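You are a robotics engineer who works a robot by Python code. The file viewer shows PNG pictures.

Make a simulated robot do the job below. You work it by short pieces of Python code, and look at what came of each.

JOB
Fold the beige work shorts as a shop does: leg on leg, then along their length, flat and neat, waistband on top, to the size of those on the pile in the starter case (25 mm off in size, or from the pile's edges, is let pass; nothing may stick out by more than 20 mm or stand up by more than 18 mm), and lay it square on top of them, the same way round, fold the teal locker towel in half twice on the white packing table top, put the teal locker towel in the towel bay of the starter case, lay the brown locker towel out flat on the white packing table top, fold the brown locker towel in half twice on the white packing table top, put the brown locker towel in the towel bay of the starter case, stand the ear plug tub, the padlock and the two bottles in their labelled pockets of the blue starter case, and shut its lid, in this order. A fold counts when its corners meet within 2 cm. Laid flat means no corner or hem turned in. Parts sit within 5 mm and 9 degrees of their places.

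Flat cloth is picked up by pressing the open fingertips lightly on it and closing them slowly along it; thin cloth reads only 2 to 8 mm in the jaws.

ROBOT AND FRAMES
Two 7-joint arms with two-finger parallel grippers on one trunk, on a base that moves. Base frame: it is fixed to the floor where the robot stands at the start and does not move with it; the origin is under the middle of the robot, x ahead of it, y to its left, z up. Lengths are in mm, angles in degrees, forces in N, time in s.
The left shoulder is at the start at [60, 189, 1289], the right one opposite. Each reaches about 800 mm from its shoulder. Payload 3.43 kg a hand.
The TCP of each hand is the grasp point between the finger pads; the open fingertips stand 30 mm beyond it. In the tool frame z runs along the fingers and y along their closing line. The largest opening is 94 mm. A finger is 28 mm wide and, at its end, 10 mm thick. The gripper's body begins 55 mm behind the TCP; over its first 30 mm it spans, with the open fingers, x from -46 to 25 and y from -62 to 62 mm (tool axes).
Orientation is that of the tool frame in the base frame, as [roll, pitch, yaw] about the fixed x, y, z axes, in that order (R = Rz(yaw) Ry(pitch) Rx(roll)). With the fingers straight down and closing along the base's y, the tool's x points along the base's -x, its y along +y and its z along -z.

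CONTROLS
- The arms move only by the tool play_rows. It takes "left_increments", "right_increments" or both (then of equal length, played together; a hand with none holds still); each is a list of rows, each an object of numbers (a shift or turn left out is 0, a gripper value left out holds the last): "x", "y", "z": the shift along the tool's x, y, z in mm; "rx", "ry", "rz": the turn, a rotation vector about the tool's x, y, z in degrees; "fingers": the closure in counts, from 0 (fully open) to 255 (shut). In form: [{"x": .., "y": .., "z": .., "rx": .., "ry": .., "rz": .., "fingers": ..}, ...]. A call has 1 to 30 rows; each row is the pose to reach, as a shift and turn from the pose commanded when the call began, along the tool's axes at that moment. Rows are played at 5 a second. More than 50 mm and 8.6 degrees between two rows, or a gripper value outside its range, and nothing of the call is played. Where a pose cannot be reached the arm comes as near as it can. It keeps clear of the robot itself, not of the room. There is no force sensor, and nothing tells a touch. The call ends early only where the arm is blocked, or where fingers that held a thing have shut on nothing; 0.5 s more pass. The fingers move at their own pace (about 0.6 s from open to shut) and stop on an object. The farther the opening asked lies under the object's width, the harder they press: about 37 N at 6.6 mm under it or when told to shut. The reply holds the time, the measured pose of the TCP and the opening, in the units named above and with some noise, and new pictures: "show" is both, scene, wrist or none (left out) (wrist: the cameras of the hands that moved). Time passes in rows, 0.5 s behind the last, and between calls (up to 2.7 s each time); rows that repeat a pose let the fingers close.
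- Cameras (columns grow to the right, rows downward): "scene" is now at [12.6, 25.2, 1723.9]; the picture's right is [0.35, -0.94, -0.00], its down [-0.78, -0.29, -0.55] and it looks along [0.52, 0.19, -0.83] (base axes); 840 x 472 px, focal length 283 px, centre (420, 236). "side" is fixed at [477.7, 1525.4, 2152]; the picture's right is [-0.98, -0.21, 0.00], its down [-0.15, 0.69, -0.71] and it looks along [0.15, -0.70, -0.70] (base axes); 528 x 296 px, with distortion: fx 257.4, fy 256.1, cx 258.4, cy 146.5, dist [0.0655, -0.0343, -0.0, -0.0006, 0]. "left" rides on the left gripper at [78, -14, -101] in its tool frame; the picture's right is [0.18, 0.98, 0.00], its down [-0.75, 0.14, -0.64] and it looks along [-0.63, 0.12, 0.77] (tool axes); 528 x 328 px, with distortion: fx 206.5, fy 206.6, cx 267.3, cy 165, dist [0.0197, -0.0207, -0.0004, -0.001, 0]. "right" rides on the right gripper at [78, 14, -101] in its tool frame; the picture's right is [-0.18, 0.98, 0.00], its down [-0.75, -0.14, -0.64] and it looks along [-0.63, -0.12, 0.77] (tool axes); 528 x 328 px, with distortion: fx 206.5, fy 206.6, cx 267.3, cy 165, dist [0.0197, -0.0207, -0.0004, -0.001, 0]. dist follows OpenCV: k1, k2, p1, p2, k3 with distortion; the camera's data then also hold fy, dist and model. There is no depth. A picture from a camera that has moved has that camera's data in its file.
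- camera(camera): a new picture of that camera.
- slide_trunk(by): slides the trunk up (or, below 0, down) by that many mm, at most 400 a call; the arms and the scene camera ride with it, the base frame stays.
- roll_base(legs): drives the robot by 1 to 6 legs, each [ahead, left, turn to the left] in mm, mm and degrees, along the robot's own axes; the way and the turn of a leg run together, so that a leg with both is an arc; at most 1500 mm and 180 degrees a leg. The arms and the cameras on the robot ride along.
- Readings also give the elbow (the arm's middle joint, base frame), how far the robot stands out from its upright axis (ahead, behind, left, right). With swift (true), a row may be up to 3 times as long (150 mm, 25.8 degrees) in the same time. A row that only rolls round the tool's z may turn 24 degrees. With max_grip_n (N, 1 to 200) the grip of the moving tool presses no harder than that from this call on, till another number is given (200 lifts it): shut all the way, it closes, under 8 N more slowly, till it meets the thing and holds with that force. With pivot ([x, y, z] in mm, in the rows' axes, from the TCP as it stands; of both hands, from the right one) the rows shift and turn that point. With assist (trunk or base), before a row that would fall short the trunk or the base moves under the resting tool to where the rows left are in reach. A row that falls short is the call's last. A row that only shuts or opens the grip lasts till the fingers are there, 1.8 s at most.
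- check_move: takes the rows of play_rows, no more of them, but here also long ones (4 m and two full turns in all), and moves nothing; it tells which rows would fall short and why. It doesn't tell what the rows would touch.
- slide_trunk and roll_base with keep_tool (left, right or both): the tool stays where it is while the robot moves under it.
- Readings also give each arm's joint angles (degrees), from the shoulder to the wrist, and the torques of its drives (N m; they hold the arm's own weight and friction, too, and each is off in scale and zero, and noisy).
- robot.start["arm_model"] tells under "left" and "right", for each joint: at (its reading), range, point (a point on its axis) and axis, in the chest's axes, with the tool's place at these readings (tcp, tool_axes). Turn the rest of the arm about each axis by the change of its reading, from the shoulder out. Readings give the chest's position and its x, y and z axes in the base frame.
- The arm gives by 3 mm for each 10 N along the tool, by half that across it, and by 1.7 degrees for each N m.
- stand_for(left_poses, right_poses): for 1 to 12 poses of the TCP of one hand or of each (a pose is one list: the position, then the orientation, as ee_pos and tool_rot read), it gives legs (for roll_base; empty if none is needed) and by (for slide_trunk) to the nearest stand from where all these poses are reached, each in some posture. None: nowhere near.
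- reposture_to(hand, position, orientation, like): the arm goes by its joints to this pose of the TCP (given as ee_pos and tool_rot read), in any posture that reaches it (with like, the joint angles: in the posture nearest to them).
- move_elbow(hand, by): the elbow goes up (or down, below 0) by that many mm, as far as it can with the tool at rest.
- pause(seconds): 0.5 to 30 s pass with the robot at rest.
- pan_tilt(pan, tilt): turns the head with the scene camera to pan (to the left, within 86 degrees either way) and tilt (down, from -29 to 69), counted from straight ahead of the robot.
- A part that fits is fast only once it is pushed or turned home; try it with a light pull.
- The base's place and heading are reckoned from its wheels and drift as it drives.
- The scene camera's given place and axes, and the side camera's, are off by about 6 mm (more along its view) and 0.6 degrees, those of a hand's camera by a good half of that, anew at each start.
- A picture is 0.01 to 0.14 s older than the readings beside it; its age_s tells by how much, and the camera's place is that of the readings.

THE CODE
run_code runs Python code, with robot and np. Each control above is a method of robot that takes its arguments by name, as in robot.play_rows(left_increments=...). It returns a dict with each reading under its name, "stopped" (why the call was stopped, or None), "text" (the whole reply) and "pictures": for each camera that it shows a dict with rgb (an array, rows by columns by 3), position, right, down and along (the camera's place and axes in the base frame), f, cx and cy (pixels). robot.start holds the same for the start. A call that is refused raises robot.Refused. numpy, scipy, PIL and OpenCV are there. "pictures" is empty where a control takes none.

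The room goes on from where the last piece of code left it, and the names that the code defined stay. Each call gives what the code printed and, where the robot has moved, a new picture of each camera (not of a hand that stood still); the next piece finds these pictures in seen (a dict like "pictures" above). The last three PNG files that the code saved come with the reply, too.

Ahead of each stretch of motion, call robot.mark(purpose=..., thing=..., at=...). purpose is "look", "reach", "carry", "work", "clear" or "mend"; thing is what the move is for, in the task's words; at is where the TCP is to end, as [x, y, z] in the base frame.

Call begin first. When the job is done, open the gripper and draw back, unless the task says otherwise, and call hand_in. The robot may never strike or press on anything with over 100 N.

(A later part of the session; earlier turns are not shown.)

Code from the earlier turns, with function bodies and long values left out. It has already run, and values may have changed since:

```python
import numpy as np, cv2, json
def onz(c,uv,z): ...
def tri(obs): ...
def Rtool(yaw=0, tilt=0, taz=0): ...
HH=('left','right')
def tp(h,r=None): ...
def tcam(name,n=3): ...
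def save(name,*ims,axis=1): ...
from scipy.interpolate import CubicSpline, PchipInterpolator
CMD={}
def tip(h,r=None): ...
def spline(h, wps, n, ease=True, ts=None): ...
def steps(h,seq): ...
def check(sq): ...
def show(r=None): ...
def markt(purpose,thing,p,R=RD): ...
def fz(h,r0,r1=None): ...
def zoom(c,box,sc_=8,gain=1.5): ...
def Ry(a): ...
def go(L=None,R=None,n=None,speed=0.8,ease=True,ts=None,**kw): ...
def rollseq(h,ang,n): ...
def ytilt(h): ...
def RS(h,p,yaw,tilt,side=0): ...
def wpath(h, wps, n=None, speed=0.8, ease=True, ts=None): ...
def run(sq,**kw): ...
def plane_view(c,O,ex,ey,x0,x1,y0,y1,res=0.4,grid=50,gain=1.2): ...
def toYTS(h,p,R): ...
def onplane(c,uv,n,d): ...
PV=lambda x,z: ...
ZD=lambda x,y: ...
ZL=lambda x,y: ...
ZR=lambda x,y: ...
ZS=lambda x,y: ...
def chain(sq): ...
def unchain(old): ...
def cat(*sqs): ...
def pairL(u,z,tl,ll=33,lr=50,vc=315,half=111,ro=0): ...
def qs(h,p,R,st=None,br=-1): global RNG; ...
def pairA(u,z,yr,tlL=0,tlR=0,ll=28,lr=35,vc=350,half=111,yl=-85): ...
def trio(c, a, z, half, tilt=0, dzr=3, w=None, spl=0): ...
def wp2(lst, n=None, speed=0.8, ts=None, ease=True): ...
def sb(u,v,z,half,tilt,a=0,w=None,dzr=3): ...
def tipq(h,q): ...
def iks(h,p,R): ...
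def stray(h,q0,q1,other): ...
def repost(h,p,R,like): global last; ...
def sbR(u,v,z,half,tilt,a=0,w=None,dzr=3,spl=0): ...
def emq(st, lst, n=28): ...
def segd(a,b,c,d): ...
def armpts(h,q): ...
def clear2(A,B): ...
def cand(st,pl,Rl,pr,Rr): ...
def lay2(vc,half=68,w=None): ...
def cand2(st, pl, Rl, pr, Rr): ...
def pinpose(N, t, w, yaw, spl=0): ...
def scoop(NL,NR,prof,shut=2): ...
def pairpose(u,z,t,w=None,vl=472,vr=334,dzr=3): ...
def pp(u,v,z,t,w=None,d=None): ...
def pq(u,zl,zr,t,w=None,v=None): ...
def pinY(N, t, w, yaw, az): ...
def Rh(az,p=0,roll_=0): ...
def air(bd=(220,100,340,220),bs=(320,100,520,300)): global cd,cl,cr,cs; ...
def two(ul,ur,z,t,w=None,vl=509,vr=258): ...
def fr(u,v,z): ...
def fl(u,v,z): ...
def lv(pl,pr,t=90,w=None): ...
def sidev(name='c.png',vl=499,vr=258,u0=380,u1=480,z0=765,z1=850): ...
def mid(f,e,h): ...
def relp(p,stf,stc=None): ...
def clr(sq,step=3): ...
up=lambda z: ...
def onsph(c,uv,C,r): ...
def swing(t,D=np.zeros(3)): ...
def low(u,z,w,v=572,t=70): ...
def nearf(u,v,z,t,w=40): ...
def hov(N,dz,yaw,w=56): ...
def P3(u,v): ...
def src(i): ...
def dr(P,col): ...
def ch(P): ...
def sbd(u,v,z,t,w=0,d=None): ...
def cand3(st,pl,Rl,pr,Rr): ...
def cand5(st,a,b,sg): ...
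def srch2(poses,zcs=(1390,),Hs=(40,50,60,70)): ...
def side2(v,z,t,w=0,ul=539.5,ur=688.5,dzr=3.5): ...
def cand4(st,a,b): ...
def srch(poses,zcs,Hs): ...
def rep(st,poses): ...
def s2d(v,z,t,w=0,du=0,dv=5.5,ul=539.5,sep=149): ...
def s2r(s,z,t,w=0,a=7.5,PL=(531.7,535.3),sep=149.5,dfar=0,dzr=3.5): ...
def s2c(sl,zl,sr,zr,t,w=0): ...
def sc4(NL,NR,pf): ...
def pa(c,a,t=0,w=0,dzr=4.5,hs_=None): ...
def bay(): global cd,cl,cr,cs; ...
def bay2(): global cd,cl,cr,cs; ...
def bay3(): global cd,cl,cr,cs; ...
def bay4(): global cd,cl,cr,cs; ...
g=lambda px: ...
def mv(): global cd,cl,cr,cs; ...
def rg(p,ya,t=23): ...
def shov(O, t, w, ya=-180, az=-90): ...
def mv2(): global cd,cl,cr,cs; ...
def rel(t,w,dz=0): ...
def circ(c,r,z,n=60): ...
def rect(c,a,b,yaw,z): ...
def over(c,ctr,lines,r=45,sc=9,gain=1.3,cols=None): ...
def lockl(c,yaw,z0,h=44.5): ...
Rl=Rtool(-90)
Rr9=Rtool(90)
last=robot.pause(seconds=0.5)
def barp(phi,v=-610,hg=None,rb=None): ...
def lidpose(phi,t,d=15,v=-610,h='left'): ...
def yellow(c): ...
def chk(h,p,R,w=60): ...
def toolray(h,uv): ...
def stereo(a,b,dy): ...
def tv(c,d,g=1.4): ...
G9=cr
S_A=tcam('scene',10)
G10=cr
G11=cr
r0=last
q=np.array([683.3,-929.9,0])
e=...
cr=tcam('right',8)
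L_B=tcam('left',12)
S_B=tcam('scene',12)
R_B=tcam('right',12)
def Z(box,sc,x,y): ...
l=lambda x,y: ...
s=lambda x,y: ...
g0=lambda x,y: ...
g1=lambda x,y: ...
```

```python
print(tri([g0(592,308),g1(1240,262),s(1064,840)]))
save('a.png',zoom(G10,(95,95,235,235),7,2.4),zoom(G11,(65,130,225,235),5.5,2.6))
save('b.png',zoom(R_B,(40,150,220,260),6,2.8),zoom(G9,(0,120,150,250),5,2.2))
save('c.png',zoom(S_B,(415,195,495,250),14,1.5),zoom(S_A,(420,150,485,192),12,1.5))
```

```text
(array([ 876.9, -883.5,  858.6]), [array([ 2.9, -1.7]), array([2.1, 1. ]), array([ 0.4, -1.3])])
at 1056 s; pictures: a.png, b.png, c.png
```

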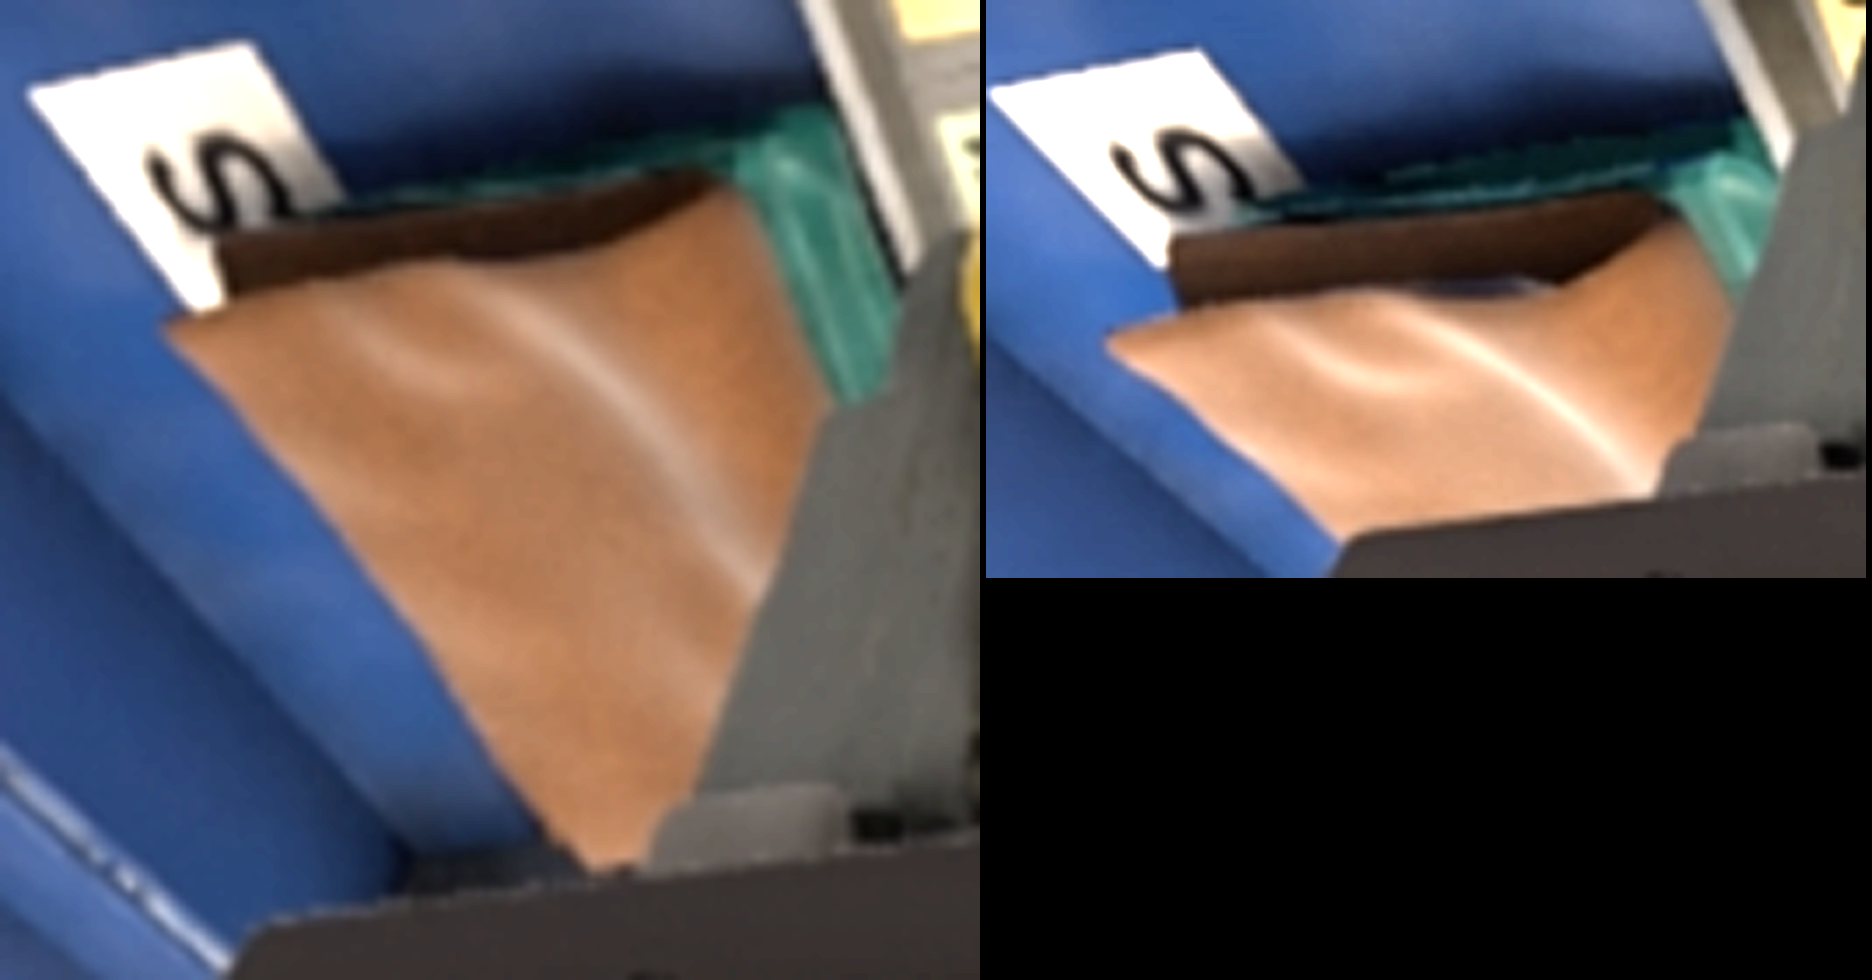

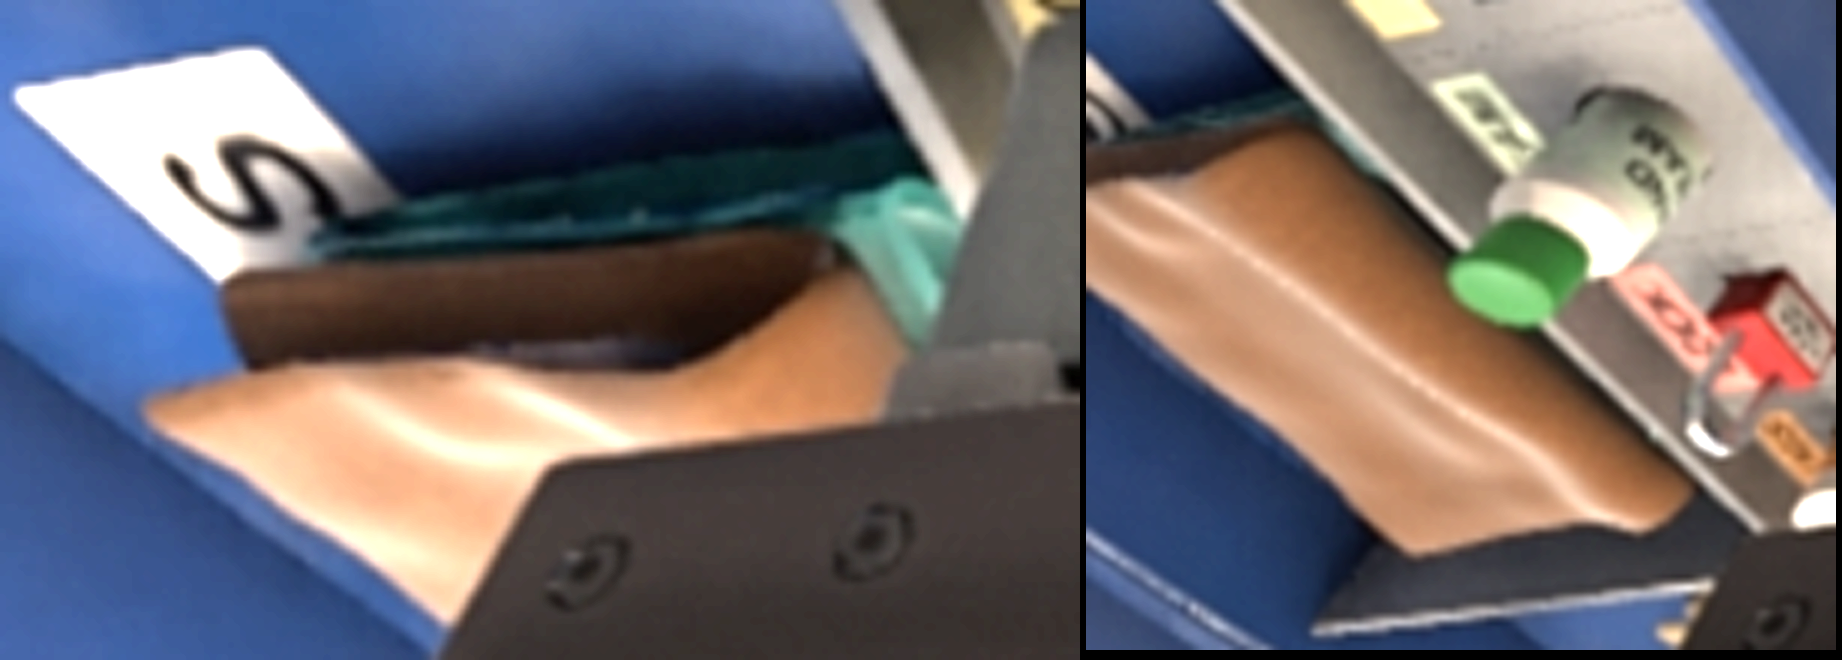

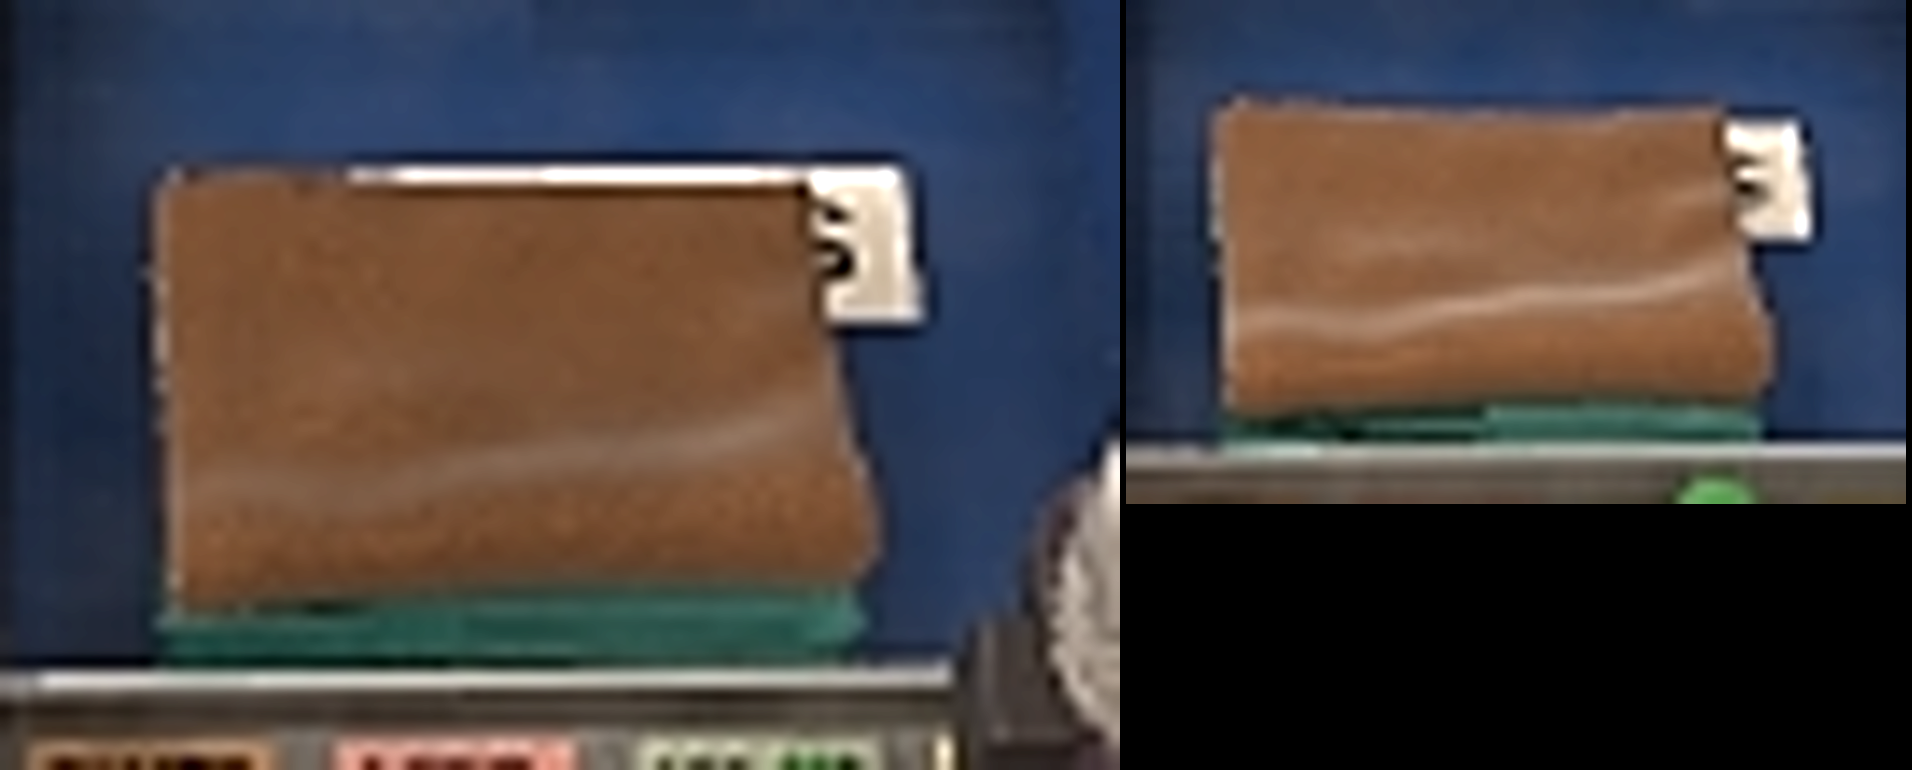

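```python
HG=np.array([968,0,873.]); RB=411.6; VB=-612
p0=np.array([683.3,-929.9,839.2]); pRp=np.array([512,-900,955.])
pP,RP=lidpose(20.7,74,d=-72,v=VB); print(pP)
n=20
sr=wpath('right',[(p0+[0,0,82],90,0,44),((610,-918,962),90,0,44),(pRp,90,0,50)],n=n,ts=[0.35,0.65,1])
sl=spline('left',[((800,-480,1170),RS('left',np.array([800,-480,1170.]),-80,70),42),((960,-590,1283),Ry(-78)@Rtool(-88),36),(pP,RP,34)],n)
sq={'left':sl,'right':sr}; print([steps(h,sq[h]) for h in HH],clr(sq,2),check(sq)[:300])
for t in(70,74,78): print(t,qs('left',*lidpose(20.7,t,d=15,v=VB),None,-1))
arc=[lidpose(f,t,d=15,v=VB)+(0,) for f,t in[(20.7,74),(10,74),(0,74),(-15,72),(-30,68),(-45,62),(-60,53),(-73,44),(-85.6,36)]]
print(check({'left':sl[3::4]+arc,'right':sr[3::4]+[sr[-1]]*len(arc)}))
```

```text
[1044.3 -612.  1277.9]
[np.float64(0.6352729150673908), np.float64(0.44680397047923187)] [(416, -73, 7), (409, -69, 8), (403, -65, 10), (396, -62, 11), (384, -56, 8), (364, -52, 2), (352, -46, -5), (346, -37, -11), (344, -25, -16), (343, -17, -22)] every row is in reach
70 [[-11, 64, 12, 32, 100, -11, 174], [-11, 73, -10, 49, 82, -10, -168], [-11, 79, -21, 54, 84, -10, -170]]
74 [[-11, 61, 22, 25, 77, -11, -164], [-11, 70, -4, 49, 52, -14, -138], [-11, 79, -22, 58, 52, -14, -138]]
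78 [[-11, 61, 22, 29, 48, -15, -135], [-11, 73, -10, 55, 36, -19, -122], [-11, 82, -26, 61, 37, -18, -123]]
left hand would fall short: row 12, 13, 14 (row 12: the arm would meet the robot's body; short by 55.0 mm and 5.0 degrees; the last pose is in reach with the trunk moved by -250.0 mm; with assist the robot looks for a place from which the rows are in reach)
at 1056 s; pictures: scene, side
```

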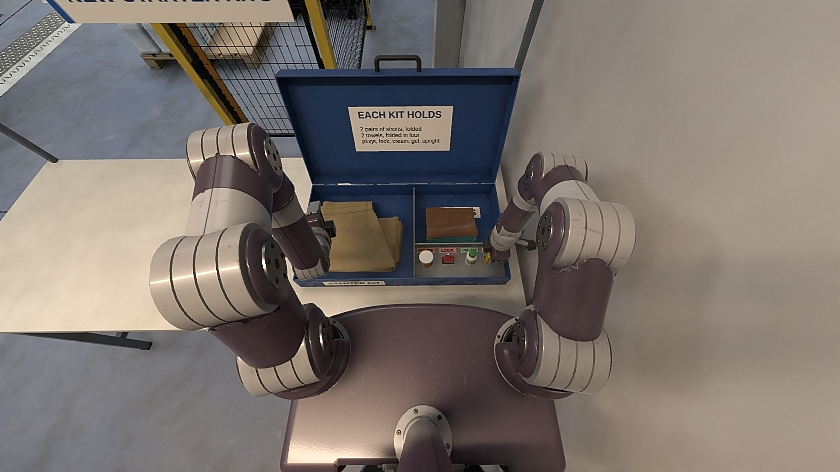

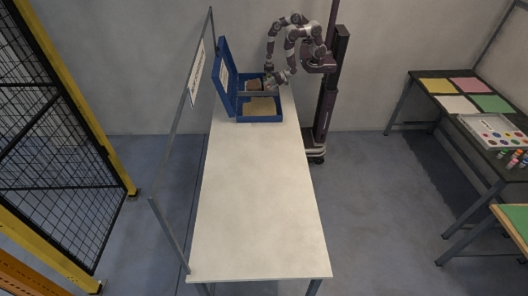

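```python
def tryarc(prof,v):
    arc=[lidpose(f,t,d=15,v=v)+(0,) for f,t in prof]
    return check({'left':sl[3::4]+arc,'right':sr[3::4]+[sr[-1]]*len(arc)})
fs=[20.7,10,0,-15,-30,-45,-53,-60,-67,-73,-80,-85.6]
for v in(-600,-612):
  for te in(30,25,20,15):
    ts_=np.interp([-f for f in fs],[-20.7,0,30,60,85.6],[76,74,58,te+9,te])
    print(v,te,tryarc(list(zip(fs,ts_)),v)[:170])
print(qs('left',*lidpose(-85.6,20,d=15,v=-600),None,-1),qs('left',*lidpose(-60,29,d=15,v=-600),None,-1),qs('left',*lidpose(-30,58,d=15,v=-600),None,-1))
```

```text
-600 30 left hand would fall short: row 14, 15, 16, 17 (row 14: the arm would meet the robot's body; short by 34.0 mm and 2.0 degrees; the last pose is in reach with the trunk mo
-600 25 left hand would fall short: row 14, 15, 16, 17 (row 14: the arm would meet the robot's body; short by 8.0 mm and 0.0 degrees; the last pose is in reach with the trunk mov
-600 20 left hand would fall short: row 16 (row 16: the arm would meet the robot's body; short by 30.0 mm and 1.0 degrees; another posture of the arm reaches the last pose; with 
-600 15 every row is in reach
-612 30 left hand would fall short: row 14, 15, 16, 17 (row 14: the arm would meet the robot's body; short by 34.0 mm and 2.0 degrees; the last pose is in reach with the trunk mo
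-612 25 left hand would fall short: row 14, 15, 16, 17 (row 14: the arm would meet the robot's body; short by 8.0 mm and 0.0 degrees; the last pose is in reach with the trunk mov
-612 20 left hand would fall short: row 16 (row 16: the arm would meet the robot's body; short by 30.0 mm and 1.0 degrees; another posture of the arm reaches the last pose; with 
-612 15 every row is in reach
[[-35, 14, 94, 82, 25, -28, -78], [-35, 49, 47, 114, 16, -48, -67], [-35, 82, -5, 144, 13, -58, -63]] [[-31, -15, 69, 117, 44, -21, -104], [-31, 5, 46, 130, 30, -30, -88], [-31, 26, 19, 146, 24, -39, -81]] [[-23, -15, 55, 110, 38, -32, -111], [-23, 5, 25, 129, 31, -40, -102], [-23, 23, -4, 146, 28, -44, -98]]
at 1056 s; pictures: scene, side
```

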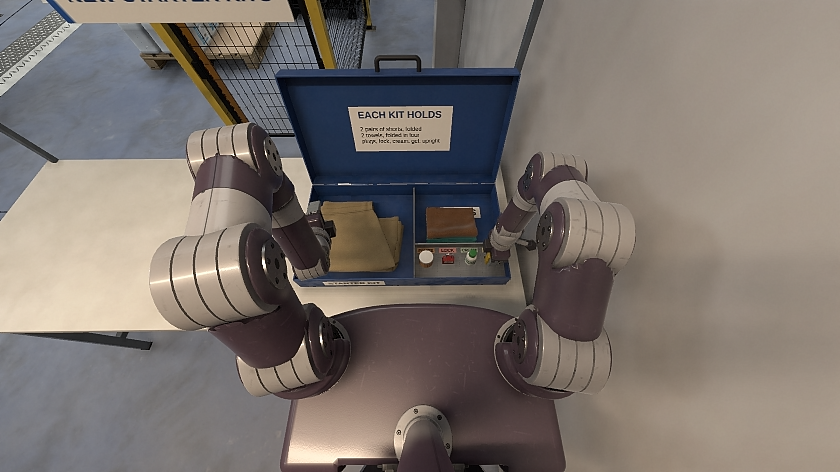

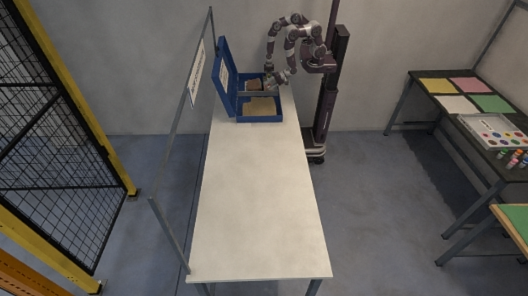

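```python
markt('clear','gel bottle',pRp,Rr9)
run({'right':[(p0,Rr9,40),(p0+[0,0,2],Rr9,44)]})
VB=-610; pP,RP=lidpose(20.7,76,d=-72,v=VB)
n=17
sr=wpath('right',[(p0+[0,0,82],90,0,44),((610,-918,962),90,0,44),(pRp,90,0,50)],n=n,ts=[0.35,0.65,1])
sl=spline('left',[((800,-480,1170),RS('left',np.array([800,-480,1170.]),-80,70),42),((960,-590,1280),Ry(-79)@Rtool(-88),36),(pP,RP,34)],n)
markt('reach','lid of the starter case',*lidpose(20.7,76,d=15,v=VB))
sq={'left':sl,'right':sr}; print([steps(h,sq[h]) for h in HH]); run(sq); show()
L_C=tcam('left',12); S_C=tcam('scene',10); R_C=tcam('right',10)
save('a.png',zoom(L_C,(150,0,400,230),5,1.8))
save('b.png',zoom(S_C,(400,190,530,295),8,1.5),zoom(R_C,(0,0,240,260),3.3,1.8))
```

```text
[np.float64(0.7448764701093389), np.float64(0.5118018446902486)]
t 1061.5 stop None stand [ 285.9 -690.9   -0.4 1313.4]
  left tip [1044.2 -608.6 1276. ] err [0.6 1.4 0.6] z [0.97, 0.0, -0.24] w 36.0 q [-12.8, 37.9, 23.2, 69.9, 26.7, -29.4, -110.5] tq [-0.41, -15.01, -14.25, -4.7, -0.28, -0.95, -0.02]
  right tip [ 512.2 -900.3  954.8] err [ 0.2 -0.3 -0.2] z [-0.0, -0.0, -1.0] w 50.0 q [7.1, 17.2, 62.4, 116.7, 0.3, -16.2, -97.6] tq [-0.64, -6.97, -4.28, -0.39, -0.01, 0.08, -0.04]
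at 1062 s; pictures: scene, right, left, side, a.png, b.png
```

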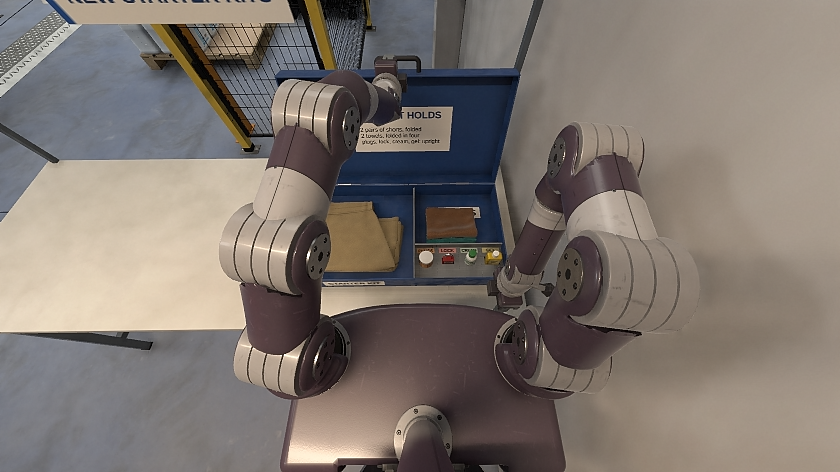

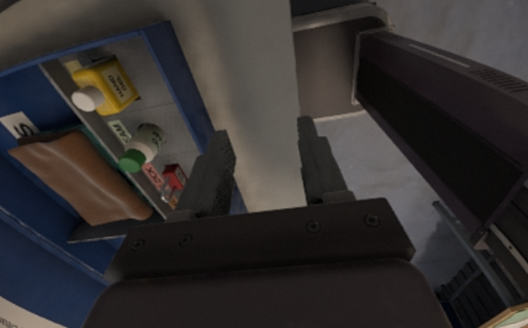

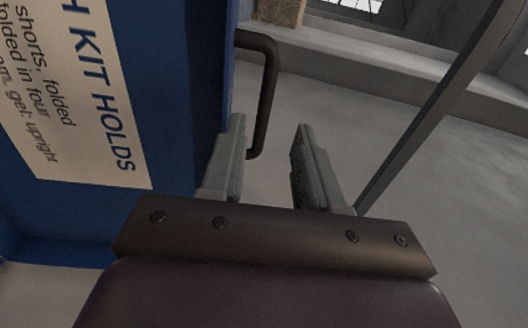

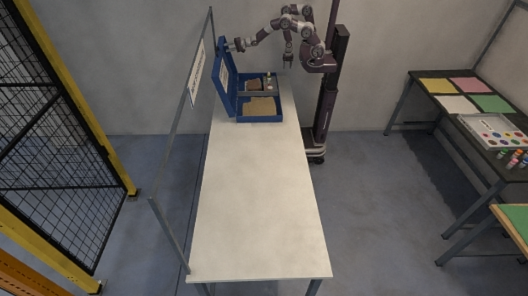

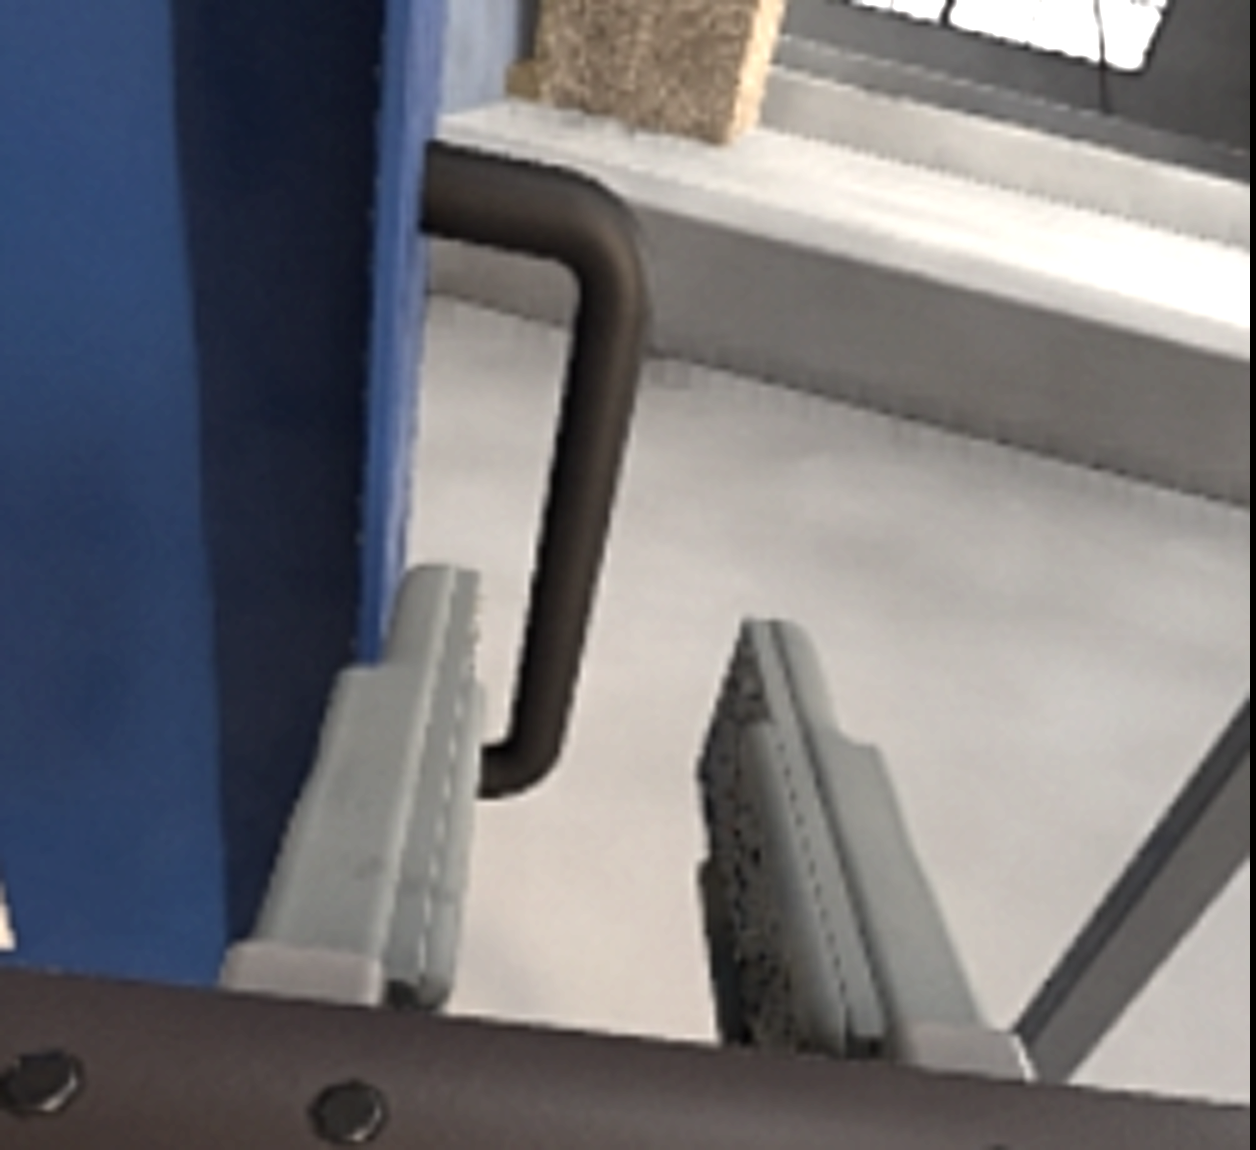

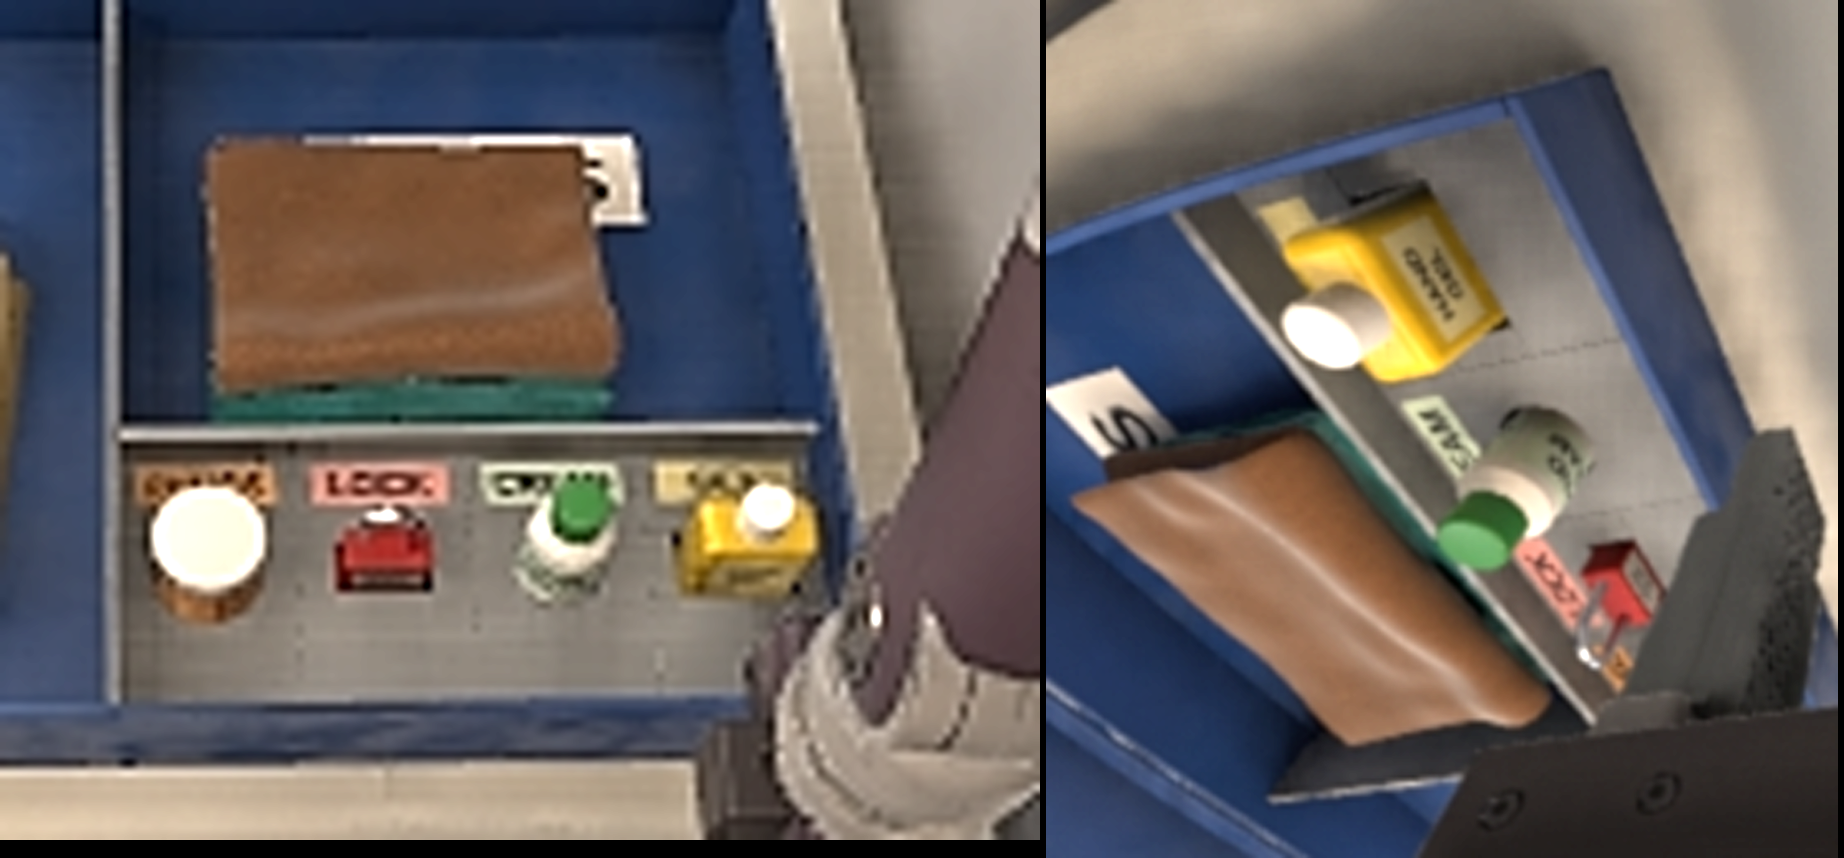

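```python
lc=lambda x,y:(L_C,Z((150,0),5,x,y))
print('corner',tri([l(920,1010),lc(597,232)]))
print('corner+scene',tri([s(588,91),lc(597,232)]))
print('far corner+scene',tri([s(791,91),lc(527,761)]))
print('card TR',tri([s(966,329),(L_C,np.array([152.5,189.5]))]))
th=np.radians(16.3); er=np.array([np.sin(th),0,np.cos(th)]); et=np.array([np.cos(th),0,-np.sin(th)]); ey_=np.array([0,1.,0])
def lidlines(HG,th,rb=410.4,tb=31.7,L=371,D=55,v0=-566,v1=-696):
    th=np.radians(th); er=np.array([np.sin(th),0,np.cos(th)]); et=np.array([np.cos(th),0,-np.sin(th)])
    p=lambda r,t,v:HG+er*r+et*t+ey_*v
    ln=lambda a,b:np.linspace(a,b,12)
    return [np.vstack([ln(p(L,tb,v0),p(rb,tb,v0)),ln(p(rb,tb,v0),p(rb,tb,v1)),ln(p(rb,tb,v1),p(L,tb,v1))]),ln(p(L,0,-500),p(L,0,-800)),ln(p(L,D,-500),p(L,D,-800))]
save('a.png',over(L_C,[1113,-615,1257],lidlines(HG,16.3),r=100,sc=5,gain=1.8),plane_view(L_C,HG+et*31.7,-ey_,er,540,720,340,440,0.22,10,1.8))
P,R=tp('left'); print('tool y',R[:,1])
```

```text
corner (array([1106.1, -566.7, 1255.4]), [array([-0.1,  0.1]), array([ 0.1, -0.3])])
corner+scene (array([1116.8, -568.2, 1253.7]), [array([0.2, 0.2]), array([ 0.6, -0.6])])
far corner+scene (array([1111.9, -682.3, 1258. ]), [array([-0.1, -0.3]), array([-0.6,  0.2])])
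card TR (array([1096. , -795. , 1115.3]), [array([-0. ,  0.1]), array([ 0.2, -0. ])])
tool y [ 0.2 -0.   1. ]
at 1062 s; pictures: a.png
```

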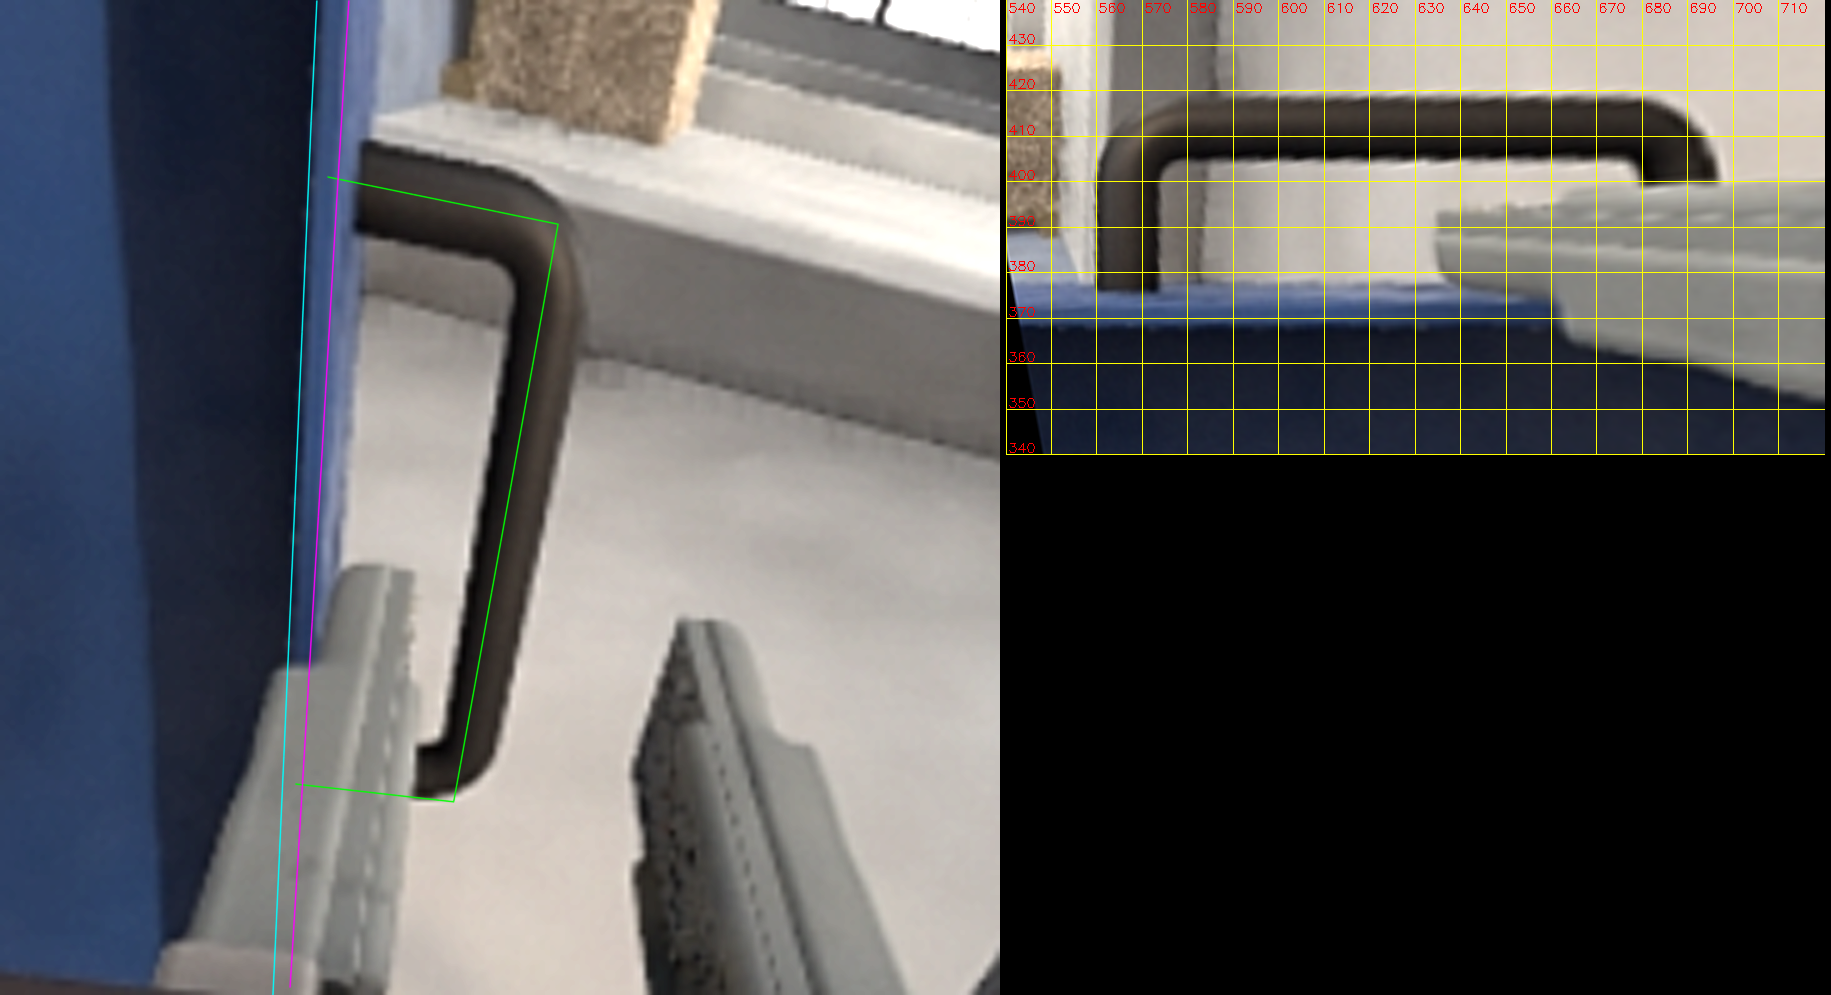

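```python
BAR=HG+411.6*er+29.5*et; BAR[1]=-612; print(BAR)
Rg=Ry(-75)@Rl; pg=BAR-Rg[:,1]*2+Rg[:,2]*15-[0.5,0,0.5]
markt('reach','lid of the starter case',pg,Rg); r0=last
go([(pg-Rg[:,2]*62,Rg,26),(pg,Rg,26)],None,n=8,ts=[0.3,1]); show()
L_D=tcam('left',12)
save('a.png',zoom(L_D,(170,0,360,230),4,1.8),plane_view(L_D,HG+et*29.5,-ey_,er,540,720,340,440,0.2,10,1.8))
```

```text
[1111.8 -612.  1259.8]
t 1064.3 stop None stand [ 285.9 -690.9   -0.4 1313.4]
  left tip [1125.2 -610.2 1254.1] err [-0.1  1.8  0.6] z [0.97, 0.0, -0.26] w 25.8 q [-11.1, 64.2, 4.7, 47.9, 44.6, -15.9, -130.5] tq [-0.78, -18.49, -15.04, -5.18, -0.21, -0.7, 0.06]
  right tip [ 512.2 -900.3  954.8] err [ 0.2 -0.3 -0.2] z [-0.0, -0.0, -1.0] w 50.0 q [7.1, 17.2, 62.4, 116.7, 0.3, -16.3, -97.6] tq [-0.79, -7.43, -4.08, -0.25, -0.08, 0.09, 0.05]
at 1064 s; pictures: scene, left, side, a.png
```

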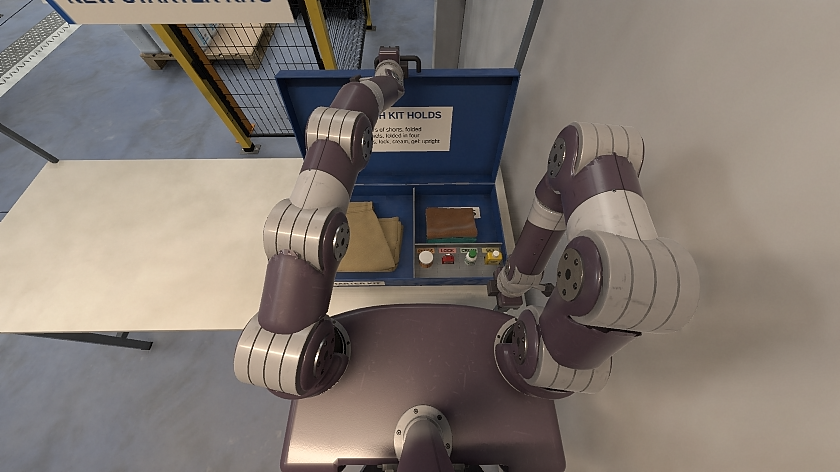

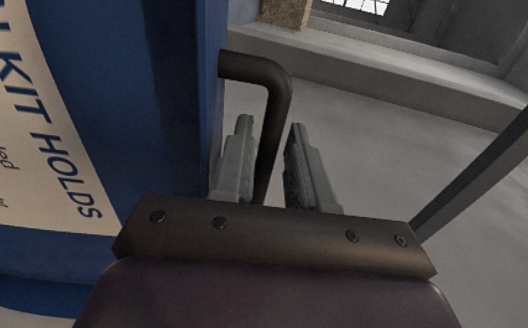

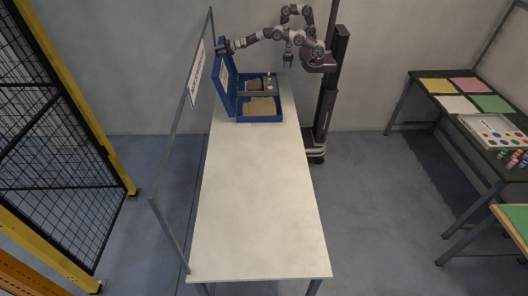

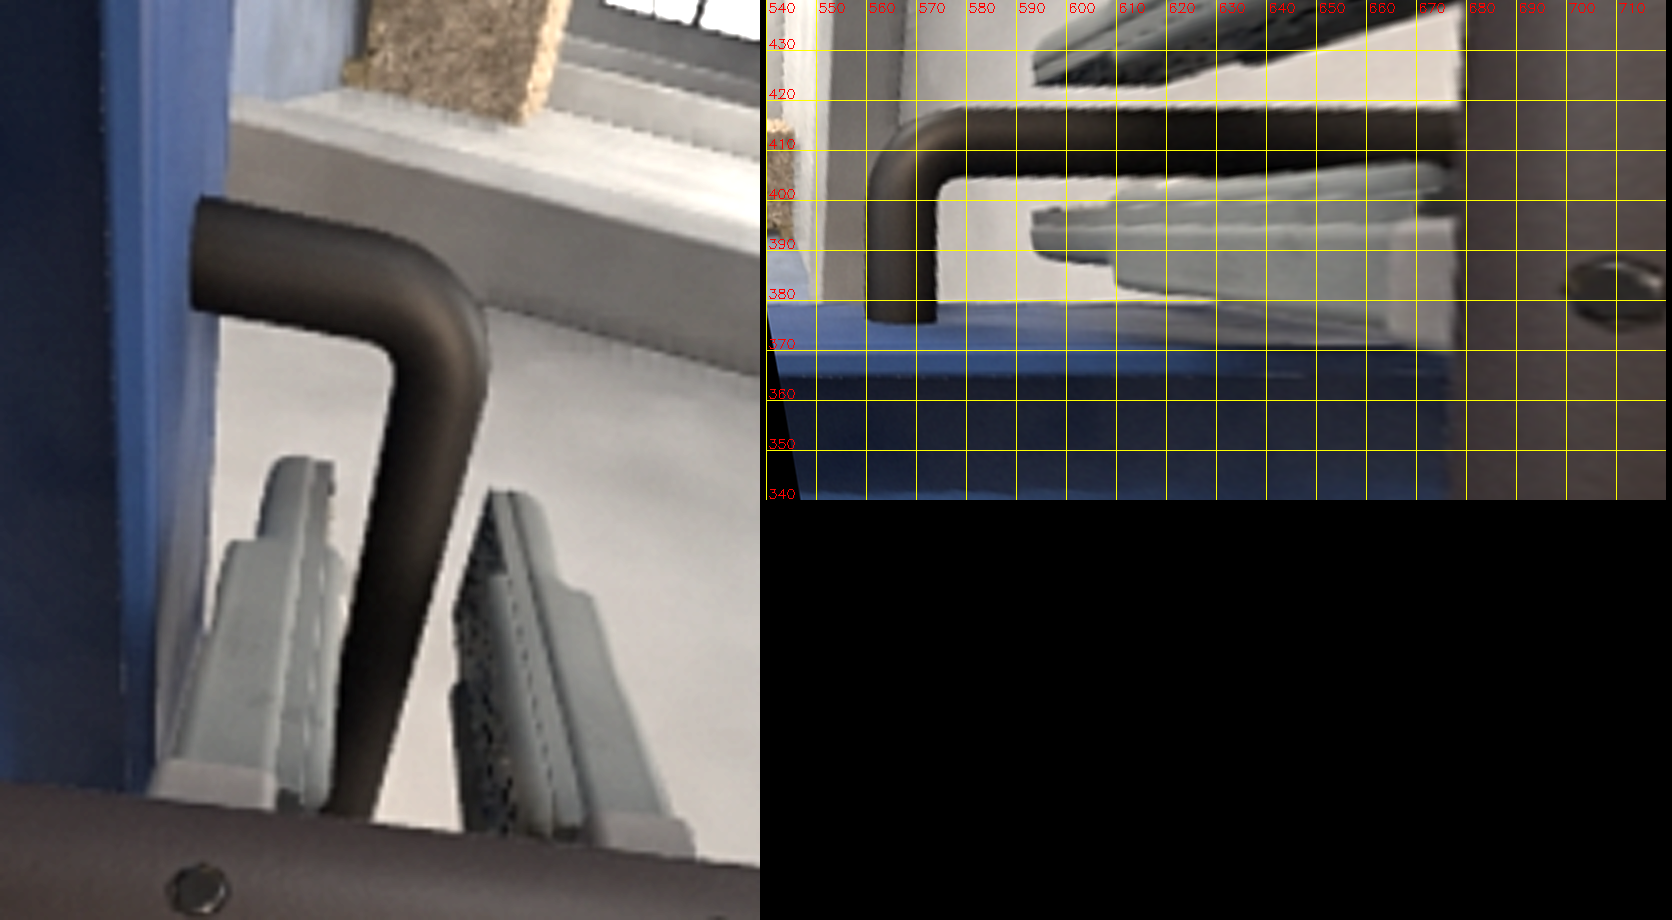

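```python
markt('work','lid of the starter case',*lidpose(-85.6,45,d=15,v=-612))
run({'left':[(pg,Rg,0)]*3},max_grip_n=20); show(); rG=last
b0=pg-Rg[:,2]*15; RB=np.hypot(b0[0]-HG[0],b0[2]-HG[2]); F0=np.degrees(np.arctan2(b0[0]-HG[0],b0[2]-HG[2])); print(RB,F0)
def tiltof(f): return float(PchipInterpolator([-90,-85.6,-65,-45,-20,0,F0,25],[43,45,55,67,79,81,75,74])(f))
def arcrows(f0,f1,n,d=15):
    t=np.arange(1,n+1)/n; t=0.4*t+0.6*t*t*(3-2*t)
    return [lidpose(f,tiltof(f),d=d,v=-612)+(0,) for f in f0+(f1-f0)*t]
if 9<last['left_width']<19:
    run({'left':arcrows(F0,10,6)}); show()
L_E=tcam('left',8); S_E=tcam('scene',4)
save('a.png',zoom(L_D,(170,0,360,230),4,1.8),zoom(L_E,(170,0,360,230),4,1.8))
```

```text
t 1065.7 stop None stand [ 285.9 -690.9   -0.4 1313.3]
  left tip [1124.8 -610.  1252.7] err [-0.5  2.  -0.7] z [0.97, 0.0, -0.26] w 13.9 q [-11.1, 64.3, 4.6, 47.9, 44.6, -15.9, -130.7] tq [-0.52, -21.04, -17.71, -6.58, -0.16, -1.19, 0.41]
  right tip [ 512.2 -900.4  954.8] err [ 0.2 -0.4 -0.2] z [-0.0, -0.0, -1.0] w 50.0 q [7.1, 17.2, 62.4, 116.7, 0.3, -16.3, -97.6] tq [-0.53, -7.13, -4.15, -0.3, -0.08, 0.07, 0.0]
410.0217646654219 20.38463110607986
t 1067.4 stop None stand [ 285.9 -690.9   -0.4 1313.2]
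  left tip [1054.3 -611.  1271.9] err [ 0.4  1.  -2. ] z [0.98, 0.0, -0.2] w 13.9 q [-12.9, 40.3, 23.7, 67.3, 24.8, -32.3, -109.0] tq [0.77, -22.47, -20.51, -7.49, -0.3, -2.34, 0.4]
  right tip [ 512.6 -900.6  954.7] err [ 0.6 -0.6 -0.3] z [-0.0, -0.0, -1.0] w 50.0 q [7.1, 17.1, 62.5, 116.8, 0.2, -16.4, -97.6] tq [-0.86, -6.85, -4.83, -0.68, -0.11, 0.1, 0.0]
at 1067 s; pictures: scene, left, side, a.png
```

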